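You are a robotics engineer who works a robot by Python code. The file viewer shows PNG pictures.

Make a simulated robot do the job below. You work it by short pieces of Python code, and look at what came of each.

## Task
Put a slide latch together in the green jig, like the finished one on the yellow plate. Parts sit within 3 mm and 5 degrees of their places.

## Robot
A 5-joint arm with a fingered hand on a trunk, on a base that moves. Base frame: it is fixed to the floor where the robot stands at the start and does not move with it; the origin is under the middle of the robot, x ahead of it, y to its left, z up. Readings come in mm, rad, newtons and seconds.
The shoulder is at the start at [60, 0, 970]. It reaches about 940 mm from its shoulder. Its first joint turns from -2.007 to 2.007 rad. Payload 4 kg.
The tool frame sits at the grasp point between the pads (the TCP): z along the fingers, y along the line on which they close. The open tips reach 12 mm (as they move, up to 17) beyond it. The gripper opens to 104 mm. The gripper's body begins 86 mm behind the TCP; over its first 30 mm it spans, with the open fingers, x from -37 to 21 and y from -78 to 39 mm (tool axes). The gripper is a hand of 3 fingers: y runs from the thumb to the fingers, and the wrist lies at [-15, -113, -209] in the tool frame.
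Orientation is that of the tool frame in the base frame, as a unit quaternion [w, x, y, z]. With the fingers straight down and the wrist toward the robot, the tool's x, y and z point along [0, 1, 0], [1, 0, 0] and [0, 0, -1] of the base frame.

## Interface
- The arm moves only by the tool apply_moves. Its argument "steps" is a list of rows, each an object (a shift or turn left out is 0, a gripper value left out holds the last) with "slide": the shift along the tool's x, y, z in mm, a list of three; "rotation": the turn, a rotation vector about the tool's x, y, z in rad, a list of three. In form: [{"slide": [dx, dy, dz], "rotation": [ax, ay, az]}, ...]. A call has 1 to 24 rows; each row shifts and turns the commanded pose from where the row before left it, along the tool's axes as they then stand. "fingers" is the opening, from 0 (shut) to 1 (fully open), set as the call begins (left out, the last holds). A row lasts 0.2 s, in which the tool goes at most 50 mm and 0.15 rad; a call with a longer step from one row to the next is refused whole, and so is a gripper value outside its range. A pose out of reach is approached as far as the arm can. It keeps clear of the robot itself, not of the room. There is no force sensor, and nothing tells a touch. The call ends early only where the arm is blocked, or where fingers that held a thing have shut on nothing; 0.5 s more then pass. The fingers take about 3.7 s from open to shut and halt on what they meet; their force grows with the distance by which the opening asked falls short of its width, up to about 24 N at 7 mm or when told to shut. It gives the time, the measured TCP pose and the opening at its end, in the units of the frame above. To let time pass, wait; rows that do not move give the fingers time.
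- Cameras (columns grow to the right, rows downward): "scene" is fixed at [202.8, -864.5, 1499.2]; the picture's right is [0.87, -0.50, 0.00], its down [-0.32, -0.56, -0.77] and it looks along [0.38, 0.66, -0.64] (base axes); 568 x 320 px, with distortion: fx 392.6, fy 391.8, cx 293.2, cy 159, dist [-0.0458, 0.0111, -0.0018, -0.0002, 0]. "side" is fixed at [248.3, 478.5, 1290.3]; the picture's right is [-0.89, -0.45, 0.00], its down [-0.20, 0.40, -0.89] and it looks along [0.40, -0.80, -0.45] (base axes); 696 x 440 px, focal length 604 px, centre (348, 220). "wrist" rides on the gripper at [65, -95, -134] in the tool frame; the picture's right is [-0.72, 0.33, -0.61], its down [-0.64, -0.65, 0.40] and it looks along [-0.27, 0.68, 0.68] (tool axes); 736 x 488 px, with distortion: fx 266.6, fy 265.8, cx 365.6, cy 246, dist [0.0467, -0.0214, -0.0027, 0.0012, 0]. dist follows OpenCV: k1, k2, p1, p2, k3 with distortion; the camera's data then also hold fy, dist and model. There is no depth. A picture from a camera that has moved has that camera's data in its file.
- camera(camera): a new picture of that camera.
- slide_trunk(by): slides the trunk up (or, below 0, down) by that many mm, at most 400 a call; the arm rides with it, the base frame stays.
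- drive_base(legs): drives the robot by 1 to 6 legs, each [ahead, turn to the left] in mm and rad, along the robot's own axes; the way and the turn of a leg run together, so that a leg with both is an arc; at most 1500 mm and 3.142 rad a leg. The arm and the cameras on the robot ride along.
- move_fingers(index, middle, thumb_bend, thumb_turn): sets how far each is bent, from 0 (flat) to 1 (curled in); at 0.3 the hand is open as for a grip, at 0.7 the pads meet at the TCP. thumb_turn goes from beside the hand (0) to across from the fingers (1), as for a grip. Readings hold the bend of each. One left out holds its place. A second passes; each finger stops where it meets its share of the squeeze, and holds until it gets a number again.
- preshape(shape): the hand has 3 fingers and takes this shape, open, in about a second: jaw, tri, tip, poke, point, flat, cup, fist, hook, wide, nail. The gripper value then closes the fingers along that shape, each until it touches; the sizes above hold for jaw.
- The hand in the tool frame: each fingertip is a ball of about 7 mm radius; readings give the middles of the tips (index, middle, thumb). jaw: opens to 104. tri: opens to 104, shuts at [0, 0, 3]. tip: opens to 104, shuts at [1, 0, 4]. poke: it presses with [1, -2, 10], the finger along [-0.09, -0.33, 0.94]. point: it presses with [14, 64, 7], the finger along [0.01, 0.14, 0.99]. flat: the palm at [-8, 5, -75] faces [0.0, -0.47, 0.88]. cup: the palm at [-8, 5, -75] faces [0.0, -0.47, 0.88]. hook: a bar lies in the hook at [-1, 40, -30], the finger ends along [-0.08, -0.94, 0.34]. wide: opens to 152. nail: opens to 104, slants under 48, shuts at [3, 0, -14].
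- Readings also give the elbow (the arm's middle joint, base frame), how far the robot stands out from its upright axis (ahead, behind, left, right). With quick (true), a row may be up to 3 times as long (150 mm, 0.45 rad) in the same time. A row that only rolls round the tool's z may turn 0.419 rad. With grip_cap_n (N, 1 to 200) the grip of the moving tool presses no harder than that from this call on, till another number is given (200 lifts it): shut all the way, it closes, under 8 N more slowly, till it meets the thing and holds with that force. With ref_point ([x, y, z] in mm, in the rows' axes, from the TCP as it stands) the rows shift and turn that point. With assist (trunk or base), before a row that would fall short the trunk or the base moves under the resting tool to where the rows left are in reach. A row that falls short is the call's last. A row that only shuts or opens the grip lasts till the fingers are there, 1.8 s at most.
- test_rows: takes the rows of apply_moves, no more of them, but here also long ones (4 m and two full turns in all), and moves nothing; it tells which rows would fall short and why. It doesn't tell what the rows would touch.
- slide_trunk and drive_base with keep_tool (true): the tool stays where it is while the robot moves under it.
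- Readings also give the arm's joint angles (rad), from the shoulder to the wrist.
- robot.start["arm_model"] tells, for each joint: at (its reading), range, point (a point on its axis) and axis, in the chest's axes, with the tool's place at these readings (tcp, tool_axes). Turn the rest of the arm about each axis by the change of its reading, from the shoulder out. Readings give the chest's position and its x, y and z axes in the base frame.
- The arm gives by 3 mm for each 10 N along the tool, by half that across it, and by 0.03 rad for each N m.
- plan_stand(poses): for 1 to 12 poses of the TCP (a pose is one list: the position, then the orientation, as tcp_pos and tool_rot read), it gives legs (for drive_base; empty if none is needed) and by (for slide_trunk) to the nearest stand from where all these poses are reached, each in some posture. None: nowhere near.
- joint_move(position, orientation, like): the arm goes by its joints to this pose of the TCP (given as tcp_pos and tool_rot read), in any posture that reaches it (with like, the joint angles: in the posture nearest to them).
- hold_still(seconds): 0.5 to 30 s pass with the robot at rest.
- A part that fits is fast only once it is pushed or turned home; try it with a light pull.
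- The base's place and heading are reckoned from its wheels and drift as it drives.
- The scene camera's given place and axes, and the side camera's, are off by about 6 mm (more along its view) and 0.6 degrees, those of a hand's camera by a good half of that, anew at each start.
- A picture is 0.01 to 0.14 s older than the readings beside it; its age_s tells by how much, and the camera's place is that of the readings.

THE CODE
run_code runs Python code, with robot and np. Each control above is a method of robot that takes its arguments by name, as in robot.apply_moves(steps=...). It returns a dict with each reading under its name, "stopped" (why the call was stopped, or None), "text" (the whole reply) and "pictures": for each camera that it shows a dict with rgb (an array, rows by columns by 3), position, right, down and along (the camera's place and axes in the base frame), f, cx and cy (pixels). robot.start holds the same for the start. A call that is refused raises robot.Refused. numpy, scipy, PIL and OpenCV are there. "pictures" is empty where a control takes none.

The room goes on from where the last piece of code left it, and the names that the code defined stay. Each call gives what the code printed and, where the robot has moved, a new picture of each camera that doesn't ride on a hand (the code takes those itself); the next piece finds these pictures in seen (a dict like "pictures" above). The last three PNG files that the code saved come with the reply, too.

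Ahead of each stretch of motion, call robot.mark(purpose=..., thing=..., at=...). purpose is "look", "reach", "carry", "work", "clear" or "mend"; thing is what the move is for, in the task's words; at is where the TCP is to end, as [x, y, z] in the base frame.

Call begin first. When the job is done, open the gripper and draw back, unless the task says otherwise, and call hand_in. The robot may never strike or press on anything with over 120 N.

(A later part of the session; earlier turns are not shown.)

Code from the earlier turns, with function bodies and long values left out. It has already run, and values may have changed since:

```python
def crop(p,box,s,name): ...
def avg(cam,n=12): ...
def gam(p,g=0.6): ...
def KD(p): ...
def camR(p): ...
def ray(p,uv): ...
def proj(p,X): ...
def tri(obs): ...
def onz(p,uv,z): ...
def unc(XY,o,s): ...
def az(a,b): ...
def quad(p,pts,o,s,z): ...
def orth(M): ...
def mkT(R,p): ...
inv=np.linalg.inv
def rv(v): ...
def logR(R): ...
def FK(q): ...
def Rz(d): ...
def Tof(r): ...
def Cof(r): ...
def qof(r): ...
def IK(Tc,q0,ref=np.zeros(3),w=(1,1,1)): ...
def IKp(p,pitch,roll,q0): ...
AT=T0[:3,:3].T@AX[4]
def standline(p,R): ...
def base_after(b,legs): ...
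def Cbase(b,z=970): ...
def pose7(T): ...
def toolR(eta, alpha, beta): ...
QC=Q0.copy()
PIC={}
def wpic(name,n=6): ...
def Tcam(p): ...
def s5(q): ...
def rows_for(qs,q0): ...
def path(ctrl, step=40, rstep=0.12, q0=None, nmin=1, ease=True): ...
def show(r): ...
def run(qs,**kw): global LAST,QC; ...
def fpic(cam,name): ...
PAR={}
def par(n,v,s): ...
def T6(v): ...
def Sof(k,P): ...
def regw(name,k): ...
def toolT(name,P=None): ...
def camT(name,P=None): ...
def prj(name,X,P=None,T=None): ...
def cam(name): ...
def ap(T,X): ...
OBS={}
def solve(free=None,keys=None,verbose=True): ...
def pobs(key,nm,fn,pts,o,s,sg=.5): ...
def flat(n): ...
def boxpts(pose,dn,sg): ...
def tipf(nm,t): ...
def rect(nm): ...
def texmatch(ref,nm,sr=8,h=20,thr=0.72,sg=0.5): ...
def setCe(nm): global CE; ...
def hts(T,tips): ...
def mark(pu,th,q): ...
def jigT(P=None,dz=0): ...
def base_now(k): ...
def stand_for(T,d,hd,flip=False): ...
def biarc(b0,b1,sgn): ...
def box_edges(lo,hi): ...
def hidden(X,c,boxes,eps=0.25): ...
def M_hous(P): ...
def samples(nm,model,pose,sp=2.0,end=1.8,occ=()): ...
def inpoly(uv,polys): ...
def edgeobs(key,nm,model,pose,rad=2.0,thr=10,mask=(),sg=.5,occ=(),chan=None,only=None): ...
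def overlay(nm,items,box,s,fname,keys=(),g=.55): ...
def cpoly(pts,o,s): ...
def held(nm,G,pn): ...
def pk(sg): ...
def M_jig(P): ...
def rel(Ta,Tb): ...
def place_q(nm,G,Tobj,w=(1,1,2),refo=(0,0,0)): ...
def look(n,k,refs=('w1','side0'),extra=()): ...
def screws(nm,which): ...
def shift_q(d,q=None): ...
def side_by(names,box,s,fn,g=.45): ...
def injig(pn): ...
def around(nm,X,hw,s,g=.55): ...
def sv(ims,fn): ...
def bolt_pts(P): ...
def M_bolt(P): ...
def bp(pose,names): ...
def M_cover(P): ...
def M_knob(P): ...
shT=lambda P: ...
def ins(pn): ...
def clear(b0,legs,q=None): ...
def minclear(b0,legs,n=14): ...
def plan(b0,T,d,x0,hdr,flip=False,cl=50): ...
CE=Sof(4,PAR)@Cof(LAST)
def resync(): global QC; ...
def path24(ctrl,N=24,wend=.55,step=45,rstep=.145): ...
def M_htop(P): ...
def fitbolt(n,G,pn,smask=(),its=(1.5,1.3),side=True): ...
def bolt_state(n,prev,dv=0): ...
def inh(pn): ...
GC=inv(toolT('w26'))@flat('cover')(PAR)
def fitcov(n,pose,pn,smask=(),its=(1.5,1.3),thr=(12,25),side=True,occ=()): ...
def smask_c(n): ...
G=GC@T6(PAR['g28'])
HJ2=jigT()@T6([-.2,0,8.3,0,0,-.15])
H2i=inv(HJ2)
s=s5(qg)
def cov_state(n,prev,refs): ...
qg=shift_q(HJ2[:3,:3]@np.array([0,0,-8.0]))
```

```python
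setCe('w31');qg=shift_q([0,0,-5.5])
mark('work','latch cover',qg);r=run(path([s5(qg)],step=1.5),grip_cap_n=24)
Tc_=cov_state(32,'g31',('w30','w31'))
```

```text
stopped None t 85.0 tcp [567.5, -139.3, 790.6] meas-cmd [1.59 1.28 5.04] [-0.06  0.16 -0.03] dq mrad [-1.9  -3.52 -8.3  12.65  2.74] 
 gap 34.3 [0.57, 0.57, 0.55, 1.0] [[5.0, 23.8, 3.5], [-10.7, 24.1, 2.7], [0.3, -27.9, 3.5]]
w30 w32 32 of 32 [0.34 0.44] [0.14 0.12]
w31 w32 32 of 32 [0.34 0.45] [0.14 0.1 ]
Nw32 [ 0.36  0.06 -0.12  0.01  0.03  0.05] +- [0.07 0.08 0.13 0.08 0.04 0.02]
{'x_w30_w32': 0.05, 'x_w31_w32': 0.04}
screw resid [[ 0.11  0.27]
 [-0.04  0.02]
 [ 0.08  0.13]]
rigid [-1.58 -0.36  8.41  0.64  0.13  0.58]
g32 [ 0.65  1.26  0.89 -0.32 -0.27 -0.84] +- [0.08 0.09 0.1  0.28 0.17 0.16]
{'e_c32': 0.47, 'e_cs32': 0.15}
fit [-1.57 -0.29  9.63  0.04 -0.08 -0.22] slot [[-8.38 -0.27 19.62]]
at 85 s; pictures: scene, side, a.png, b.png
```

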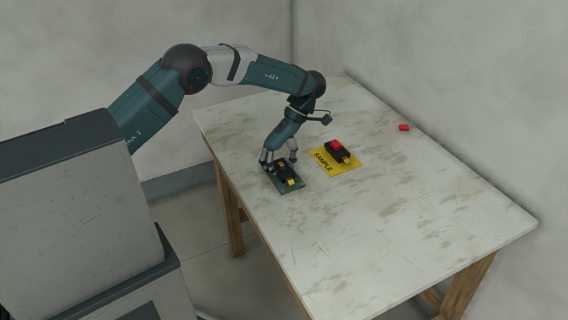

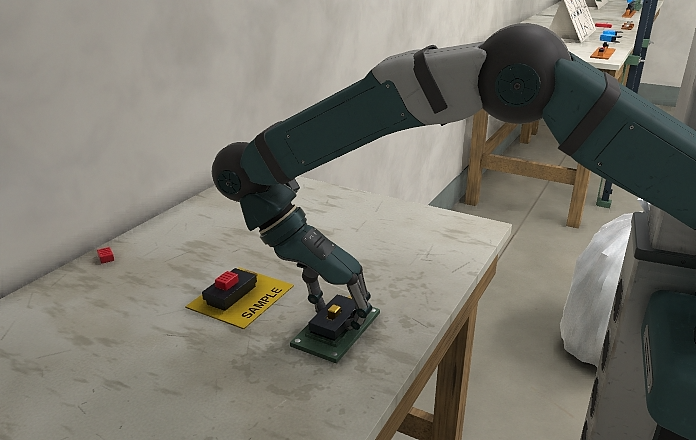

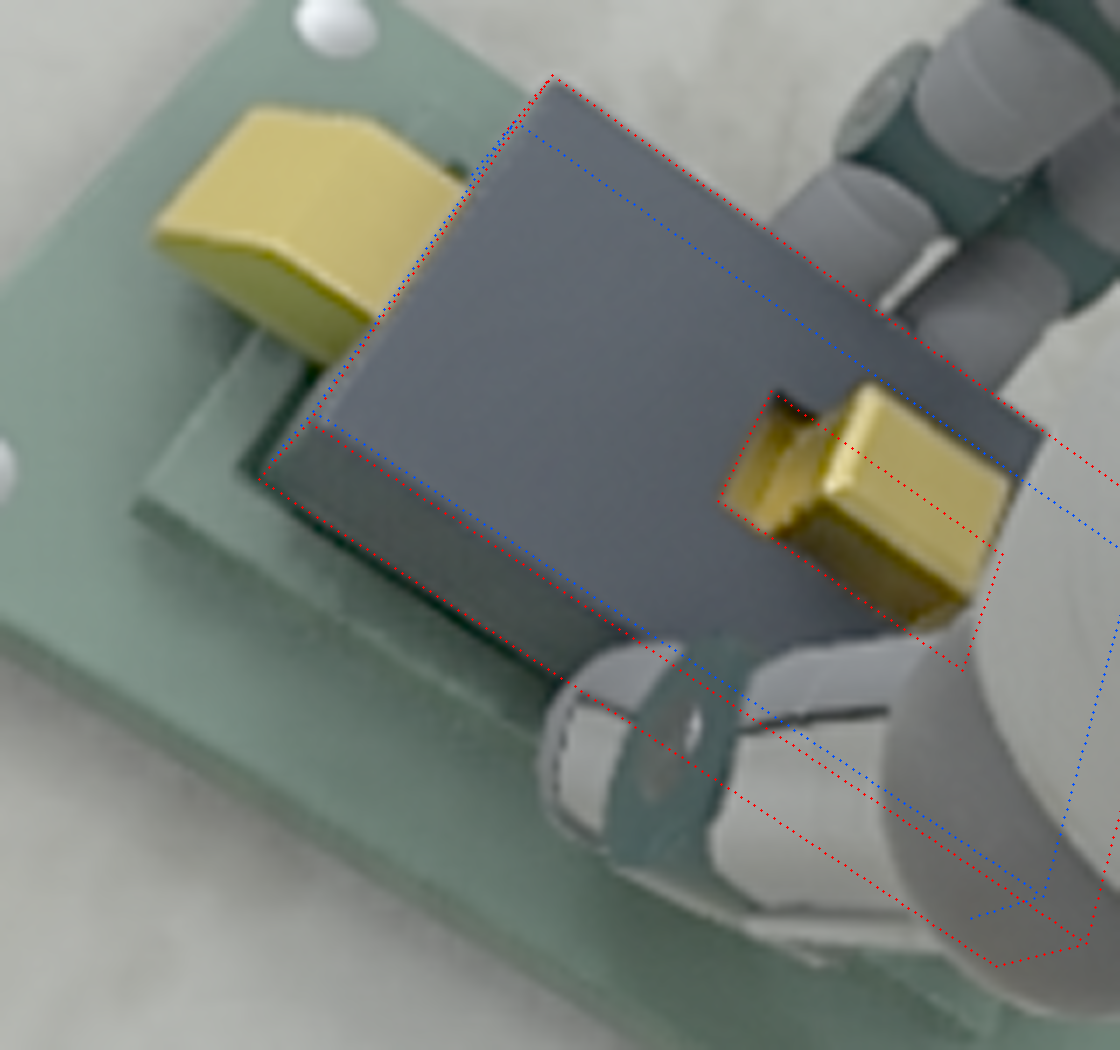

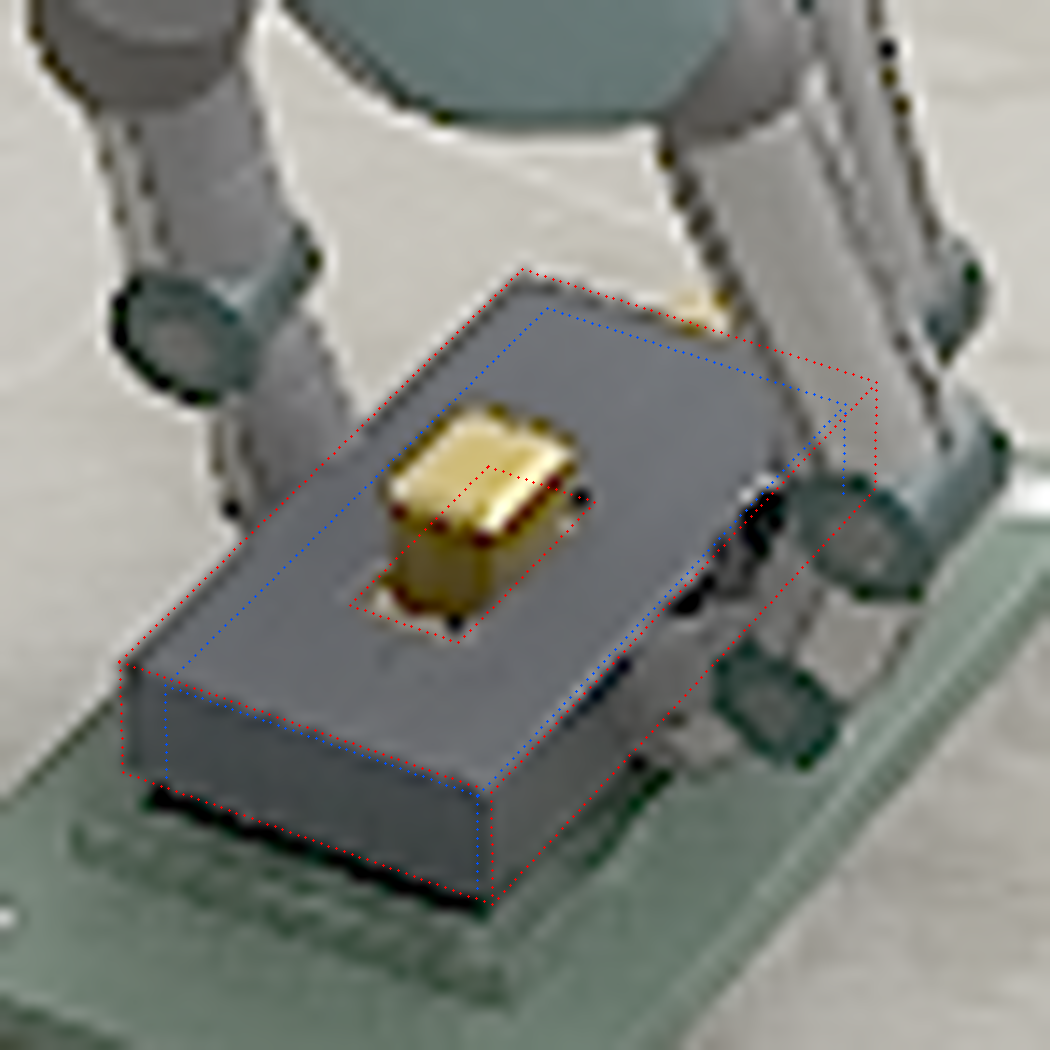

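```python
setCe('w32');qg=shift_q([0,0,-3.5])
mark('work','latch cover',qg);r=run(path([s5(qg)],step=1.8))
Tc_=cov_state(33,'g32',('w32','w31'))
```

```text
stopped None t 85.6 tcp [567.0, -139.3, 790.2] meas-cmd [1.1  1.22 8.17] [-0.15 -0.08 -0.02] dq mrad [ -1.9  -11.88  -1.9   12.6    0.74] 
 gap 34.5 [0.58, 0.58, 0.55, 1.0] [[5.0, 22.7, 4.2], [-10.7, 24.1, 2.7], [1.2, -27.9, 2.8]]
w32 w33 33 of 33 [-0.43 -0.09] [0.05 0.15]
w31 w33 32 of 32 [-0.43 -0.12] [0.05 0.13]
Nw33 [-0.04 -0.3   0.24 -0.02 -0.    0.01] +- [0.07 0.07 0.12 0.08 0.04 0.02]
{'x_w32_w33': 0.04, 'x_w31_w33': 0.04}
screw resid [[ 0.06  0.19]
 [ 0.03 -0.08]
 [ 0.03  0.12]]
rigid [-1.71 -0.36  9.04  0.14 -0.06 -0.18]
g33 [ 0.9   1.32  1.39 -0.26 -0.4  -1.29] +- [0.07 0.09 0.1  0.25 0.17 0.14]
{'e_c33': 0.41, 'e_cs33': 0.17}
fit [-1.46 -0.3   9.55  0.19 -0.18 -0.63] slot [[-8.29 -0.26 19.52]]
at 86 s; pictures: scene, side, a.png, b.png
```

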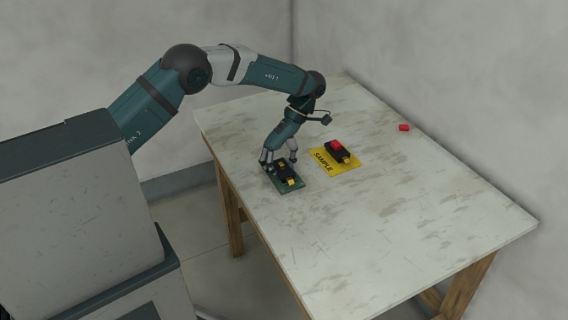

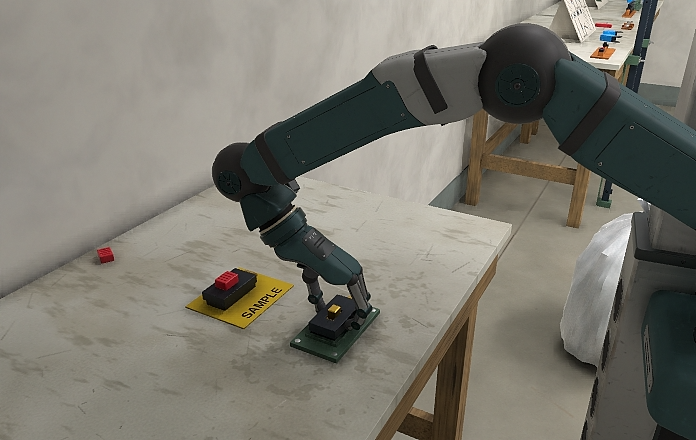

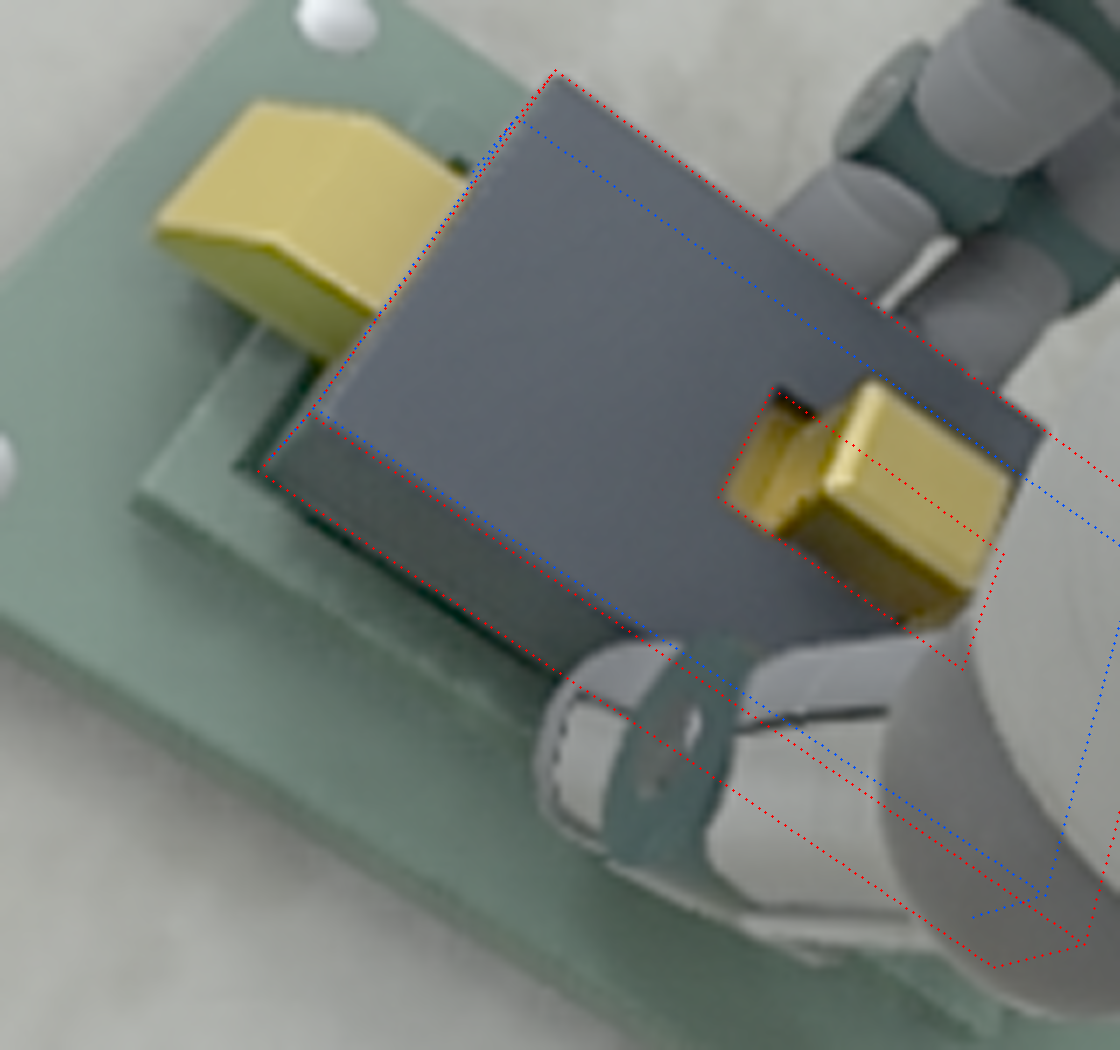

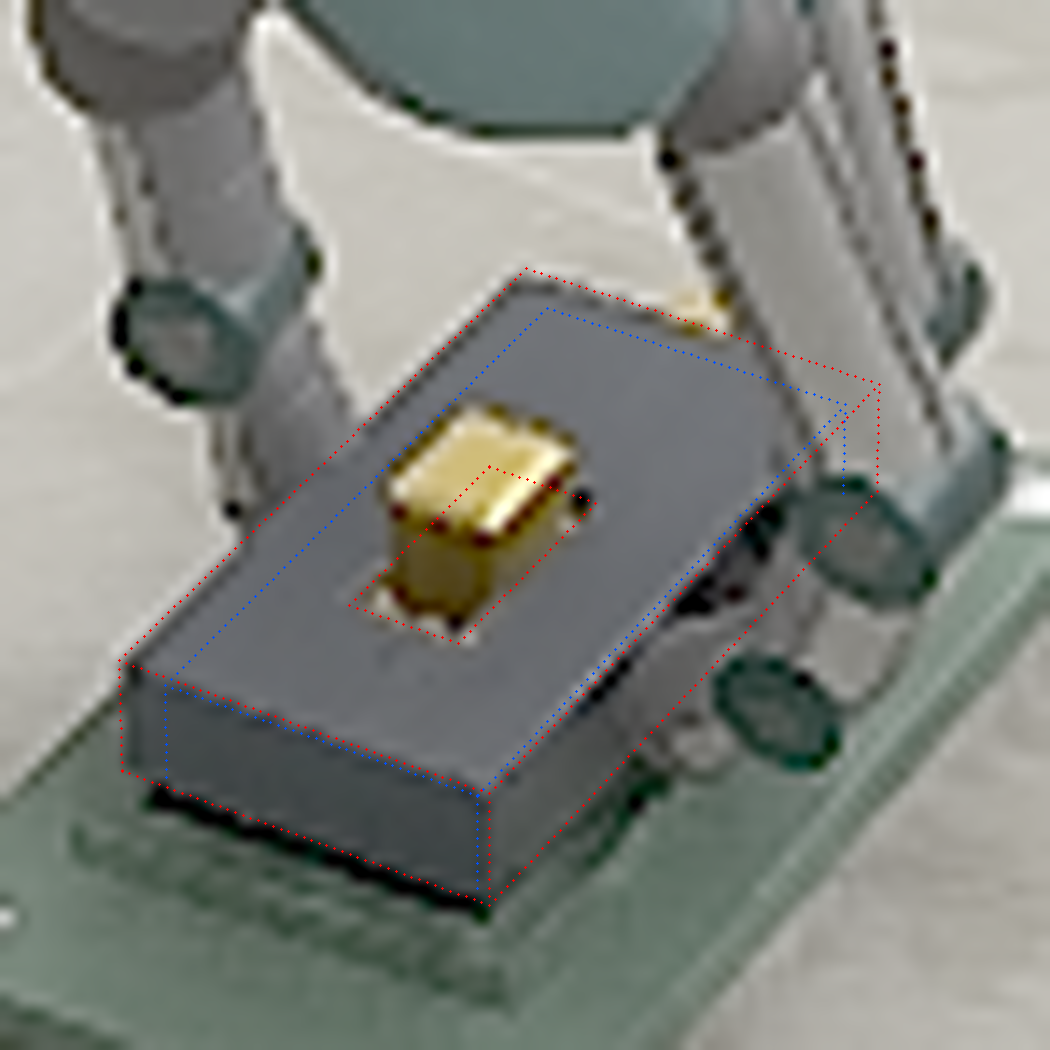

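```python
qg=shift_q([0.3,0.3,11.2]);mark('work','latch cover',qg);r=run(path([s5(qg)],step=3.5))
Tc_=cov_state(34,'g32',('w32','w31'))
side_by(['side33','side34'],(300,285,375,350),9,'c.png')
```

```text
stopped None t 86.9 tcp [568.6, -140.1, 792.4] meas-cmd [ 1.13 -0.52 -0.87] [ 0.05  0.17 -0.24] dq mrad [ 2.58 -0.05 -2.52  3.39  0.74] 
 gap 33.5 [0.57, 0.57, 0.55, 1.0] [[5.8, 24.1, 4.1], [-10.8, 24.3, 3.8], [0.0, -26.8, 3.0]]
w32 w34 33 of 33 [1.17 0.16] [0.25 0.27]
w31 w34 35 of 35 [1.15 0.14] [0.27 0.28]
Nw34 [-0.09  0.64 -0.36 -0.05  0.07  0.03] +- [0.07 0.08 0.12 0.08 0.03 0.02]
{'x_w32_w34': 0.05, 'x_w31_w34': 0.05}
screw resid [[-0.02  0.16]
 [-0.06  0.02]
 [-0.09  0.11]]
rigid [-0.75  0.61 11.96 -0.12 -0.07 -0.31]
g34 [ 0.36  1.08 -0.33 -0.02  0.81 -1.04] +- [0.07 0.09 0.1  0.24 0.17 0.14]
{'e_c34': 0.36, 'e_cs34': 0.22}
fit [-1.04  0.43 10.74  0.18  1.01 -0.5 ] slot [[-7.67  0.46 20.86]]
at 87 s; pictures: scene, side, a.png, b.png, c.png
```

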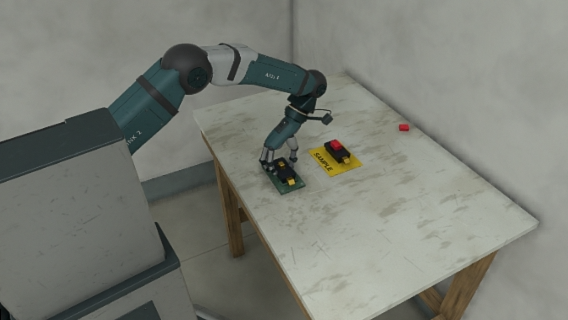

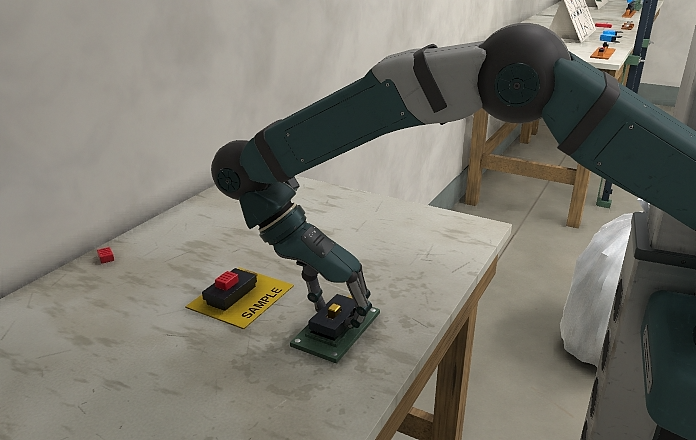

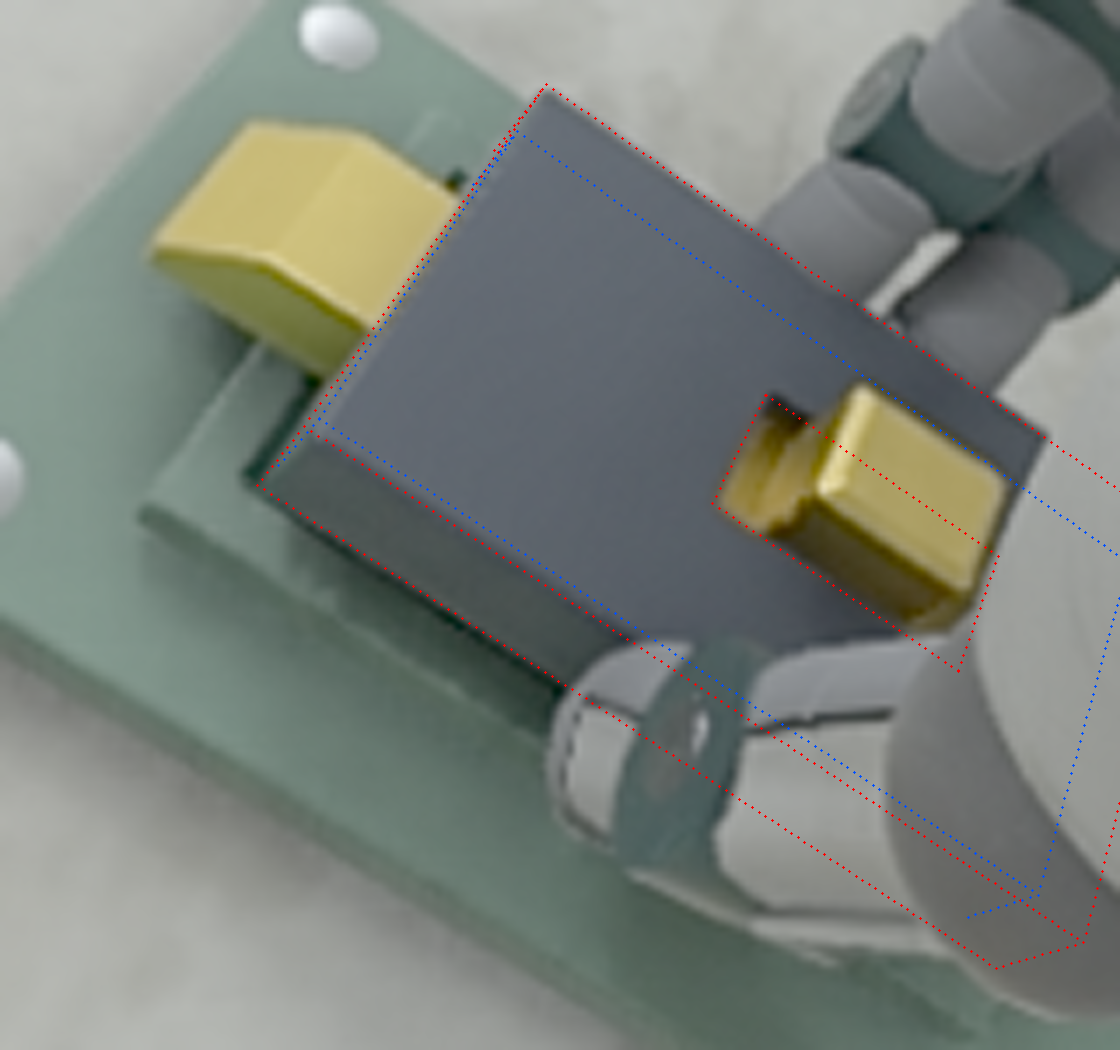

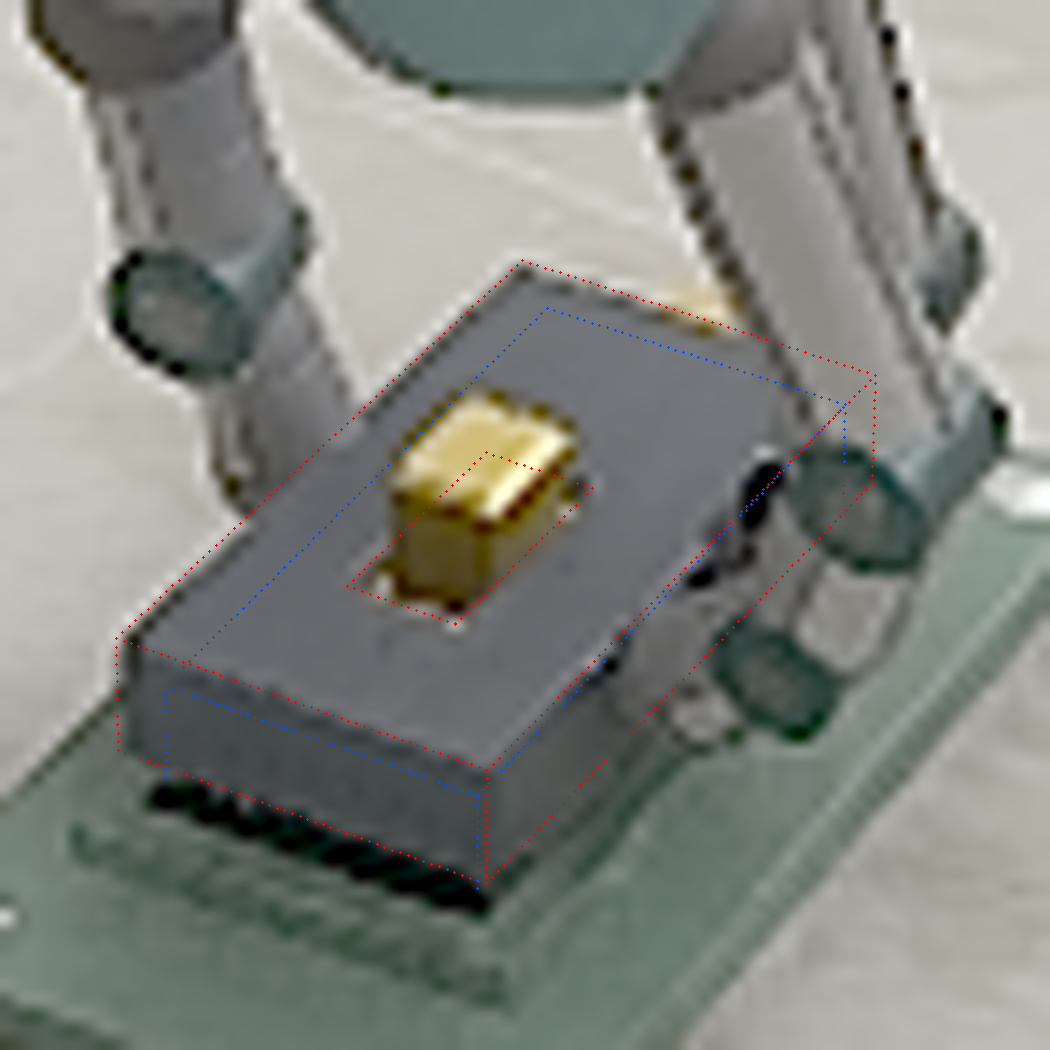

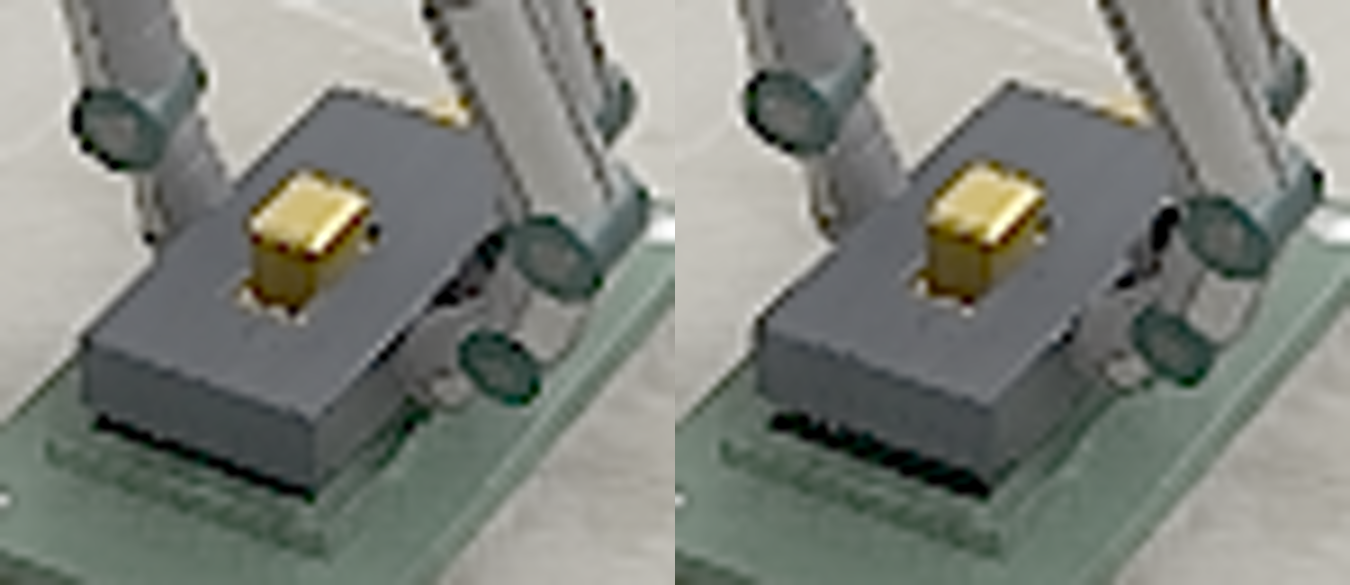

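```python
qg=shift_q([-.3,0,-2.3]);mark('clear','latch cover',qg);r=run([qg]);r=run([qg]*3,fingers=0.53)
look(35,6,('w32','w31'));screws('w35',[0,2,3]);solve(['Nw35'],[k for k in OBS if OBS[k][0]=='w35'],verbose=False)
def inh2(pn): return lambda P: HJ2@T6(P[pn])
par('cj',[-1.5,0,9.6,0,0,0],[1,1,1,.7,.7,1]);fitcov(35,inh2('cj'),'cj',smask_c(35),thr=(9,14),occ=[(M_bolt,inh('bj'))])
RG=(1,-1,0)
for it in range(3):
    ks=[]
    for n in ('w24','w25','w27','w14','w2','w5','side0'):
        edgeobs('e_k'+n,n,M_knob,flat('knob'),thr=22,rad=1.5,chan=(.15,.85,0));ks.append('e_k'+n)
    solve(['knob','KD'],ks+['k_s','sk_w7','sk_s'],verbose=it==2)
overlay('w24',[(M_knob,flat('knob'))],(315,160,365,210),16,'a.png',['e_kw24'],g=.7)
regw('w0',0);PAR['S0']=np.zeros(3);c0=cam('w0')
print([onz(c0,unc(uv,(0,0),2),0).round() for uv in [(268,343),(500,321),(715,298)]],onz(c0,unc((374,527),(0,0),2),761))
print([onz(cam('w24'),unc(uv,(0,0),2),PAR['zt'][0]).round() for uv in [(400,182),(600,283),(840,402)]])
overlay('w35',[(M_cover,inh2('cj')),(M_bolt,inh('bj'))],(245,235,405,385),7,'b.png',g=.45)
```

```text
stopped None t 87.6 tcp [568.6, -141.0, 790.4] meas-cmd [ 1.59 -1.5  -0.86] [ 0.05  0.02 -0.23] dq mrad [ 2.68  1.5  -4.94  4.26  0.74] 
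 gap 33.5 [0.57, 0.57, 0.55, 1.0] [[5.8, 24.1, 4.1], [-10.8, 24.3, 3.8], [0.0, -26.8, 3.0]]
stopped None t 89.1 tcp [568.6, -140.8, 789.9] meas-cmd [ 1.49 -1.17 -1.22] [ 0.05  0.01 -0.23] dq mrad [ 2.68  1.5  -4.94  4.26 -1.26] 
 gap 54.4 [0.48, 0.49, 0.5, 1.0] [[5.7, 35.5, 4.6], [-9.9, 34.6, 4.0], [0.3, -35.7, 3.2]]
w32 w35 33 of 33 [0.85 0.51] [0.3  0.57]
w31 w35 33 of 33 [0.84 0.55] [0.31 0.51]
Nw35 [ 0.19  0.12 -0.85 -0.04  0.03 -0.03] +- [0.07 0.07 0.12 0.08 0.04 0.02]
{'x_w32_w35': 0.06, 'x_w31_w35': 0.07}
screw resid [[-0.05  0.17]
 [-0.11  0.06]
 [ 0.05  0.08]]
cj [-0.93  0.14  9.53  0.56 -0.04 -0.1 ] +- [0.08 0.09 0.11 0.26 0.18 0.16]
{'e_c35': 0.38, 'e_cs35': 0.39}
knob [1021.1  -146.15  -32.49] +- [0.13 0.09 0.37]
KD [28.46 20.92 12.73] +- [0.22 0.17 0.12]
{'e_kw24': 0.34, 'e_kw25': 0.42, 'e_kw27': 0.34, 'e_kw14': 0.26, 'e_kw2': 0.4, 'e_kw5': 0.22, 'e_kside0': 0.31, 'k_s': 0.22, 'sk_w7': 0.42, 'sk_s': 0.46}
[array([1043., -844.,    0.]), array([ 1017., -1331.,     0.]), array([  973., -2244.,     0.])] [ 428.02 -587.53  761.  ]
[array([1071.,   -0.,  761.]), array([1069.,  -99.,  761.]), array([1064., -269.,  761.])]
at 89 s; pictures: scene, side, a.png, b.png
```

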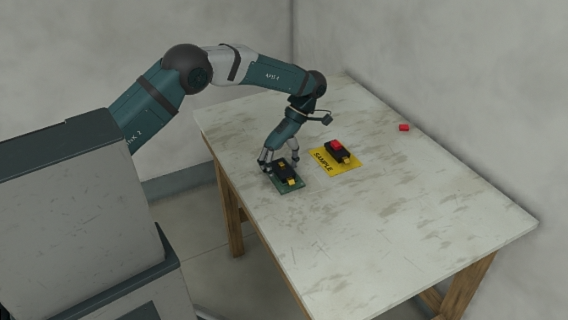

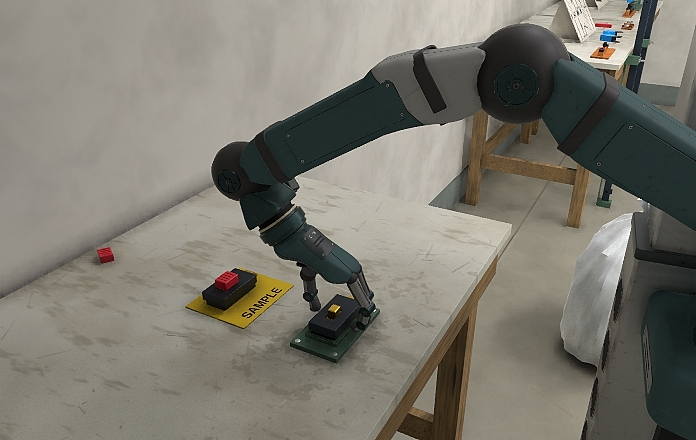

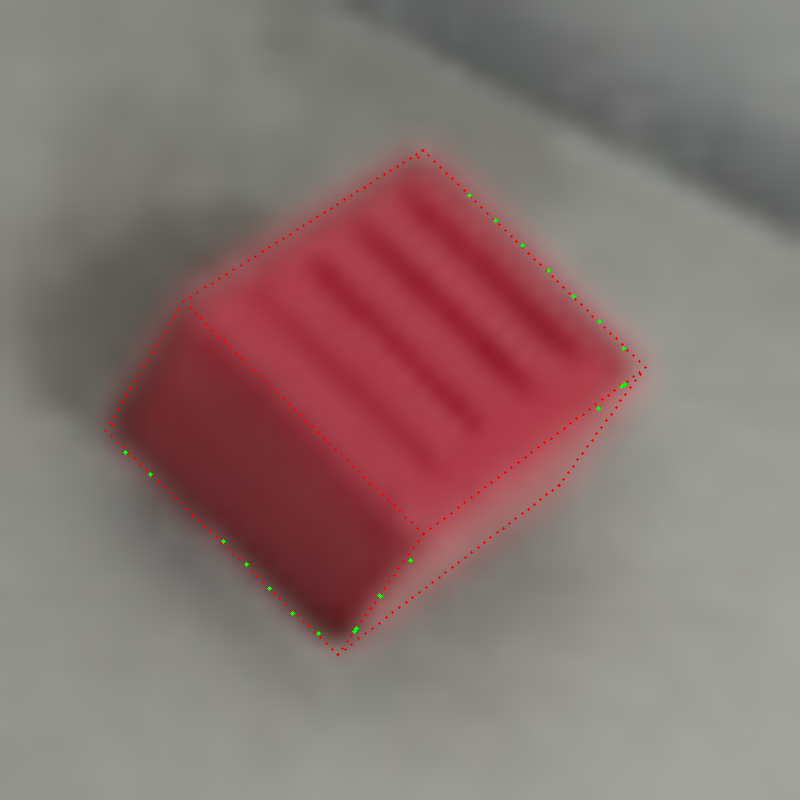

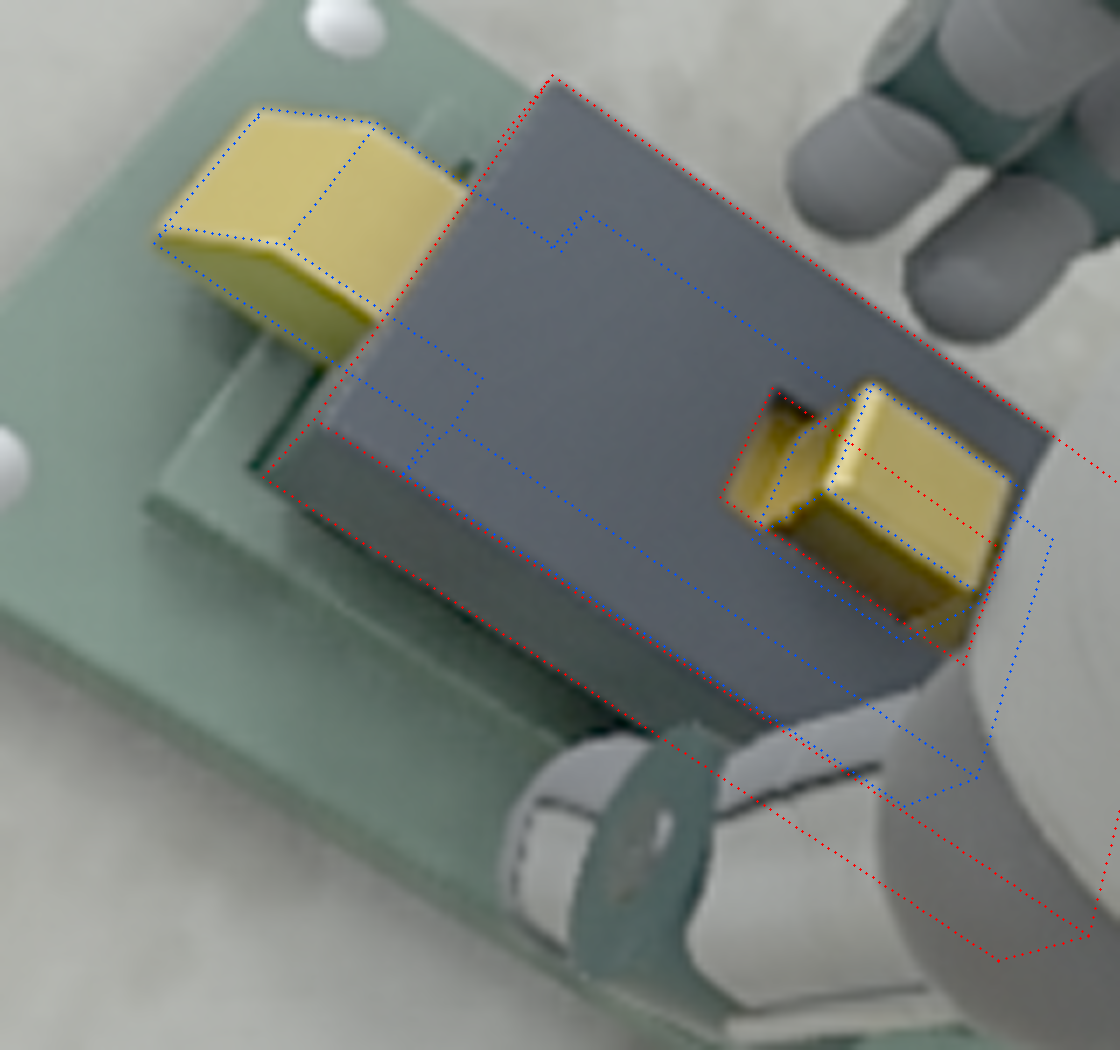

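```python
def simpush(pose,tipsxy,moves,c,mu,rb=7.0,L=14.2,Wd=10.45):
    x=np.array([pose[0],pose[1],np.radians(pose[2])]);tp=np.array(tipsxy,float).copy();out=[]
    for mv in moves:
        n=int(np.linalg.norm(mv)/.1)+1
        for _ in range(n):
            dv=np.array(mv)/n;tp+=dv
            for t in tp:
                R=np.array([[np.cos(x[2]),-np.sin(x[2])],[np.sin(x[2]),np.cos(x[2])]]);l=R.T@(t-x[:2]);cp=np.clip(l,[-L,-Wd],[L,Wd]);d=np.linalg.norm(l-cp)
                if d>=rb: continue
                nn=(cp-l)/d;tt=np.array([-nn[1],nn[0]]);J=np.array([[1,0,-cp[1]],[0,1,cp[0]]]);Mi=np.diag([1,1,1/c**2]);Bm=np.array([nn,tt]);K=Bm@J@Mi@J.T@Bm.T
                f=np.linalg.solve(K,[rb-d,tt@R.T@dv])
                if f[0]<0 or abs(f[1])>mu*f[0]: g=np.array([1,np.sign(f[1])*mu]);f=g*(rb-d)/(K@g)[0]
                dx=Mi@J.T@Bm.T@f;x[:2]+=R@dx[:2];x[2]+=dx[2]
        R=np.array([[np.cos(x[2]),-np.sin(x[2])],[np.sin(x[2]),np.cos(x[2])]])
        out.append(np.r_[x[:2],np.degrees(x[2]),((tp-x[:2])@R).ravel()])
    return np.array(out)
def dirv(a,l): return l*np.array([np.cos(np.radians(a)),np.sin(np.radians(a))])
mid0=ap(flat('knob')(PAR),[10.5,10.45+7+2.5,0])[0][:2];print(mid0)
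mv=[dirv(a,5) for a in (268,270,266,258,250,242,234,226,218,200)]
for c in (10,16):
    for mu in (.6,1.2): print(c,mu);print(simpush(PAR['knob'],[mid0,mid0+dirv(88,17.3)],mv,c,mu))
```

```text
[1040.67 -134.96]
10 0.6
[[1020.86 -146.78  -37.89   11.31   17.45    1.16   31.46]
 [1020.52 -148.22  -50.25   10.27   17.45   -2.64   28.97]
 [1019.95 -149.44  -61.16   10.18   17.45   -4.68   26.32]
 [1019.23 -150.47  -71.4    10.48   17.45   -5.72   23.54]
 [1018.42 -151.28  -80.97   11.13   17.45   -5.85   20.76]
 [1017.59 -151.88  -89.93   12.09   17.45   -5.2    18.07]
 [1015.01 -153.24  -94.57   13.34   18.22   -3.94   17.45]
 [1011.46 -154.83  -99.54   13.68   19.72   -3.47   17.45]
 [1007.55 -156.14 -105.24   13.37   21.41   -3.47   17.45]
 [1002.82 -157.   -109.63   12.48   22.69   -4.01   17.45]]
10 1.2
[[1020.86 -146.78  -37.9    11.3    17.45    1.15   31.46]
 [1020.8  -148.33  -51.07    9.75   17.45   -3.32   28.78]
 [1020.6  -149.87  -63.44    8.81   17.45   -6.39   25.72]
 [1020.11 -151.29  -75.11    8.3    17.45   -8.25   22.48]
 [1019.4  -152.52  -85.89    8.29   17.45   -8.91   19.29]
 [1017.52 -154.59  -94.52    7.94   18.21   -9.34   17.45]
 [1013.97 -157.79  -98.75    7.32   19.48   -9.86   17.45]
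 [1010.09 -160.78 -101.65    6.84   20.35  -10.21   17.45]
 [1005.96 -163.56 -103.04    6.6    20.76  -10.38   17.45]
 [1001.66 -165.89 -100.14    7.1    19.9   -10.03   17.45]]
16 0.6
[[1020.9  -147.23  -36.21   11.51   17.45    1.79   31.76]
 [1020.49 -149.72  -44.65   10.89   17.45   -0.83   30.17]
 [1019.76 -152.02  -52.56   10.75   17.45   -2.61   28.44]
 [1018.71 -154.22  -60.49   10.58   17.45   -4.17   26.49]
 [1017.35 -156.28  -68.43   10.4    17.45   -5.46   24.37]
 [1015.7  -158.16  -76.39   10.18   17.45   -6.48   22.11]
 [1013.77 -159.81  -84.35    9.95   17.45   -7.2    19.75]
 [1011.52 -161.25  -92.18    9.68   17.5    -7.62   17.45]
 [1007.61 -163.39  -92.24   10.6    17.52   -6.7    17.45]
 [1002.89 -165.62  -92.25   10.08   17.53   -7.22   17.45]]
16 1.2
[[1020.91 -147.24  -36.22   11.5    17.45    1.77   31.76]
 [1020.78 -149.88  -45.15   10.41   17.45   -1.42   30.07]
 [1020.54 -152.63  -54.06    9.33   17.45   -4.31   28.09]
 [1019.82 -155.44  -62.9     8.25   17.45   -6.86   25.86]
 [1018.57 -158.21  -71.63    7.19   17.45   -9.03   23.47]
 [1016.81 -160.87  -80.19    6.14   17.45  -10.79   20.99]
 [1014.54 -163.31  -88.56    5.12   17.45  -12.15   18.49]
 [1011.31 -166.43  -92.21    4.49   17.51  -12.81   17.45]
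 [1007.34 -170.34  -92.21    3.65   17.51  -13.65   17.45]
 [1002.6  -173.81  -92.56    1.79   17.5   -15.51   17.33]]
at 89 s; pictures: none, as the robot has not moved
```

```python
resync();setCe('w35');b0=base_now(6);print(b0)
Tk=mkT(toolR(-2,0,0),[996,-160,773])
legs=plan(b0,Tk,665,[.5,-1.4],(-10,40),cl=20);clear(b0,legs);b1=base_after(b0,legs)
pm=ap(inv(CE),[715,-140,895])[0];s=np.r_[pm,np.pi,-1.5];s0=s5(QC)
qs=path([s0+[0,0,110,0,0],s0+[0,0,100,0,0],s],step=30,rstep=.14);rw=rows_for(qs,QC);print(len(qs),max(np.linalg.norm(x['rotation']) for x in rw))
print(np.array([np.r_[(CE@FK(q))[:3,3],hts(CE@FK(q),[[0,40,11],[0,-40,11],[65,-95,-134]]),q[4]] for q in qs]))
print(FK(qs[-1])[:3,:3]@AT,qs[-1],IK(inv(Cbase(b1))@CE@FK(qs[-1]),qs[-1]))
```

```text
[  83.66 -264.75    1.67]
True [[140.5, -1.4596]]
end [ 158.92 -160.77] 12.289779642578965 clear leg/sack/wall [124.16 622.72 549.77] 
15 0.1417810063047733
[[ 575.12 -151.36  803.11   31.54   31.5   184.07   -2.91]
 [ 575.44 -151.3   826.91   55.29   55.36  208.08   -2.91]
 [ 577.97 -151.06  856.54   84.37   85.58  239.6    -2.89]
 [ 588.53 -150.19  879.49  104.94  111.17  270.05   -2.78]
 [ 600.93 -149.18  887.02  109.6   121.97  285.06   -2.66]
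 [ 613.33 -148.18  890.28  110.02  128.57  294.29   -2.53]
 [ 625.73 -147.18  891.95  108.96  133.53  300.42   -2.4 ]
 [ 638.12 -146.18  892.89  107.34  137.58  304.34   -2.28]
 [ 650.52 -145.19  893.45  105.6   140.98  306.49   -2.15]
 [ 662.92 -144.19  893.82  103.99  143.81  307.14   -2.03]
 [ 675.31 -143.19  894.1   102.67  146.1   306.54   -1.9 ]
 [ 687.71 -142.19  894.36  101.74  147.83  304.89   -1.78]
 [ 700.12 -141.2   894.63  101.29  149.    302.42   -1.65]
 [ 710.04 -140.4   894.87  101.29  149.52  299.99   -1.55]
 [ 715.   -140.    895.    101.42  149.64  298.66   -1.5 ]]
[ 0. -0. -1.] [ 1.52  0.96  0.72  1.46 -1.5 ] (array([ 0.13,  0.45,  1.6 ,  1.1 , -1.57]), np.float64(1.4192032917006433e-07), array([ 0.06, -0.01, -0.  ]))
at 89 s; pictures: none, as the robot has not moved
```

```python
mark('clear','latch cover',qs[-1]);r=run(qs);assert not r['stopped']
robot.mark(purpose='reach',thing='red knob',at=[float(v) for v in r['tcp_pos']])
r=robot.drive_base(legs=legs,keep_tool=True);LAST=r;print(r['text']);resync()
wpic('w36');regw('w36',7);fpic('side','side36')
crop(gam(PIC['w36'],.6),(0,0,736,488),2,'b.png')
```

```text
stopped None t 92.8 tcp [707.5, -125.5, 897.0] meas-cmd [0.17 1.75 0.97] [-0.02  0.04 -0.13] dq mrad [-2.5  -4.44  5.45 -0.61  3.  ] 
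 gap 54.4 [0.48, 0.49, 0.5, 1.0] [[5.7, 35.5, 4.6], [-10.4, 34.3, 4.2], [0.3, -35.7, 3.2]]
t: 104.9
tcp_pos: [708.5, -125.6, 895.0]
tool_rot: [0.018, -0.046, 0.947, -0.317]
finger_gap: 54.4
shape: jaw
bend: [0.48, 0.49, 0.5, 1.0]
fingertips: [[5.7, 35.5, 4.6], [-10.4, 34.3, 4.2], [0.3, -35.7, 3.2]]
joint angles: [0.127, 0.436, 0.0, 1.616, 0.0, 1.086, -1.567]
elbow: [389.7, -122.0, 1259.7]
trunk travel left (down, up): [-483.0, 507.0]
robot x, y, heading: [154.3, -154.4, 0.231]
stands out: [611.0, 286.0, 326.0, 326.0]
chest position: [155.9, -154.3, 970.9]
chest axes: [[0.9738, 0.2273, -0.0002], [-0.2273, 0.9738, -0.0002], [0.0001, 0.0002, 1.0]]
at 105 s; pictures: scene, side, b.png
```

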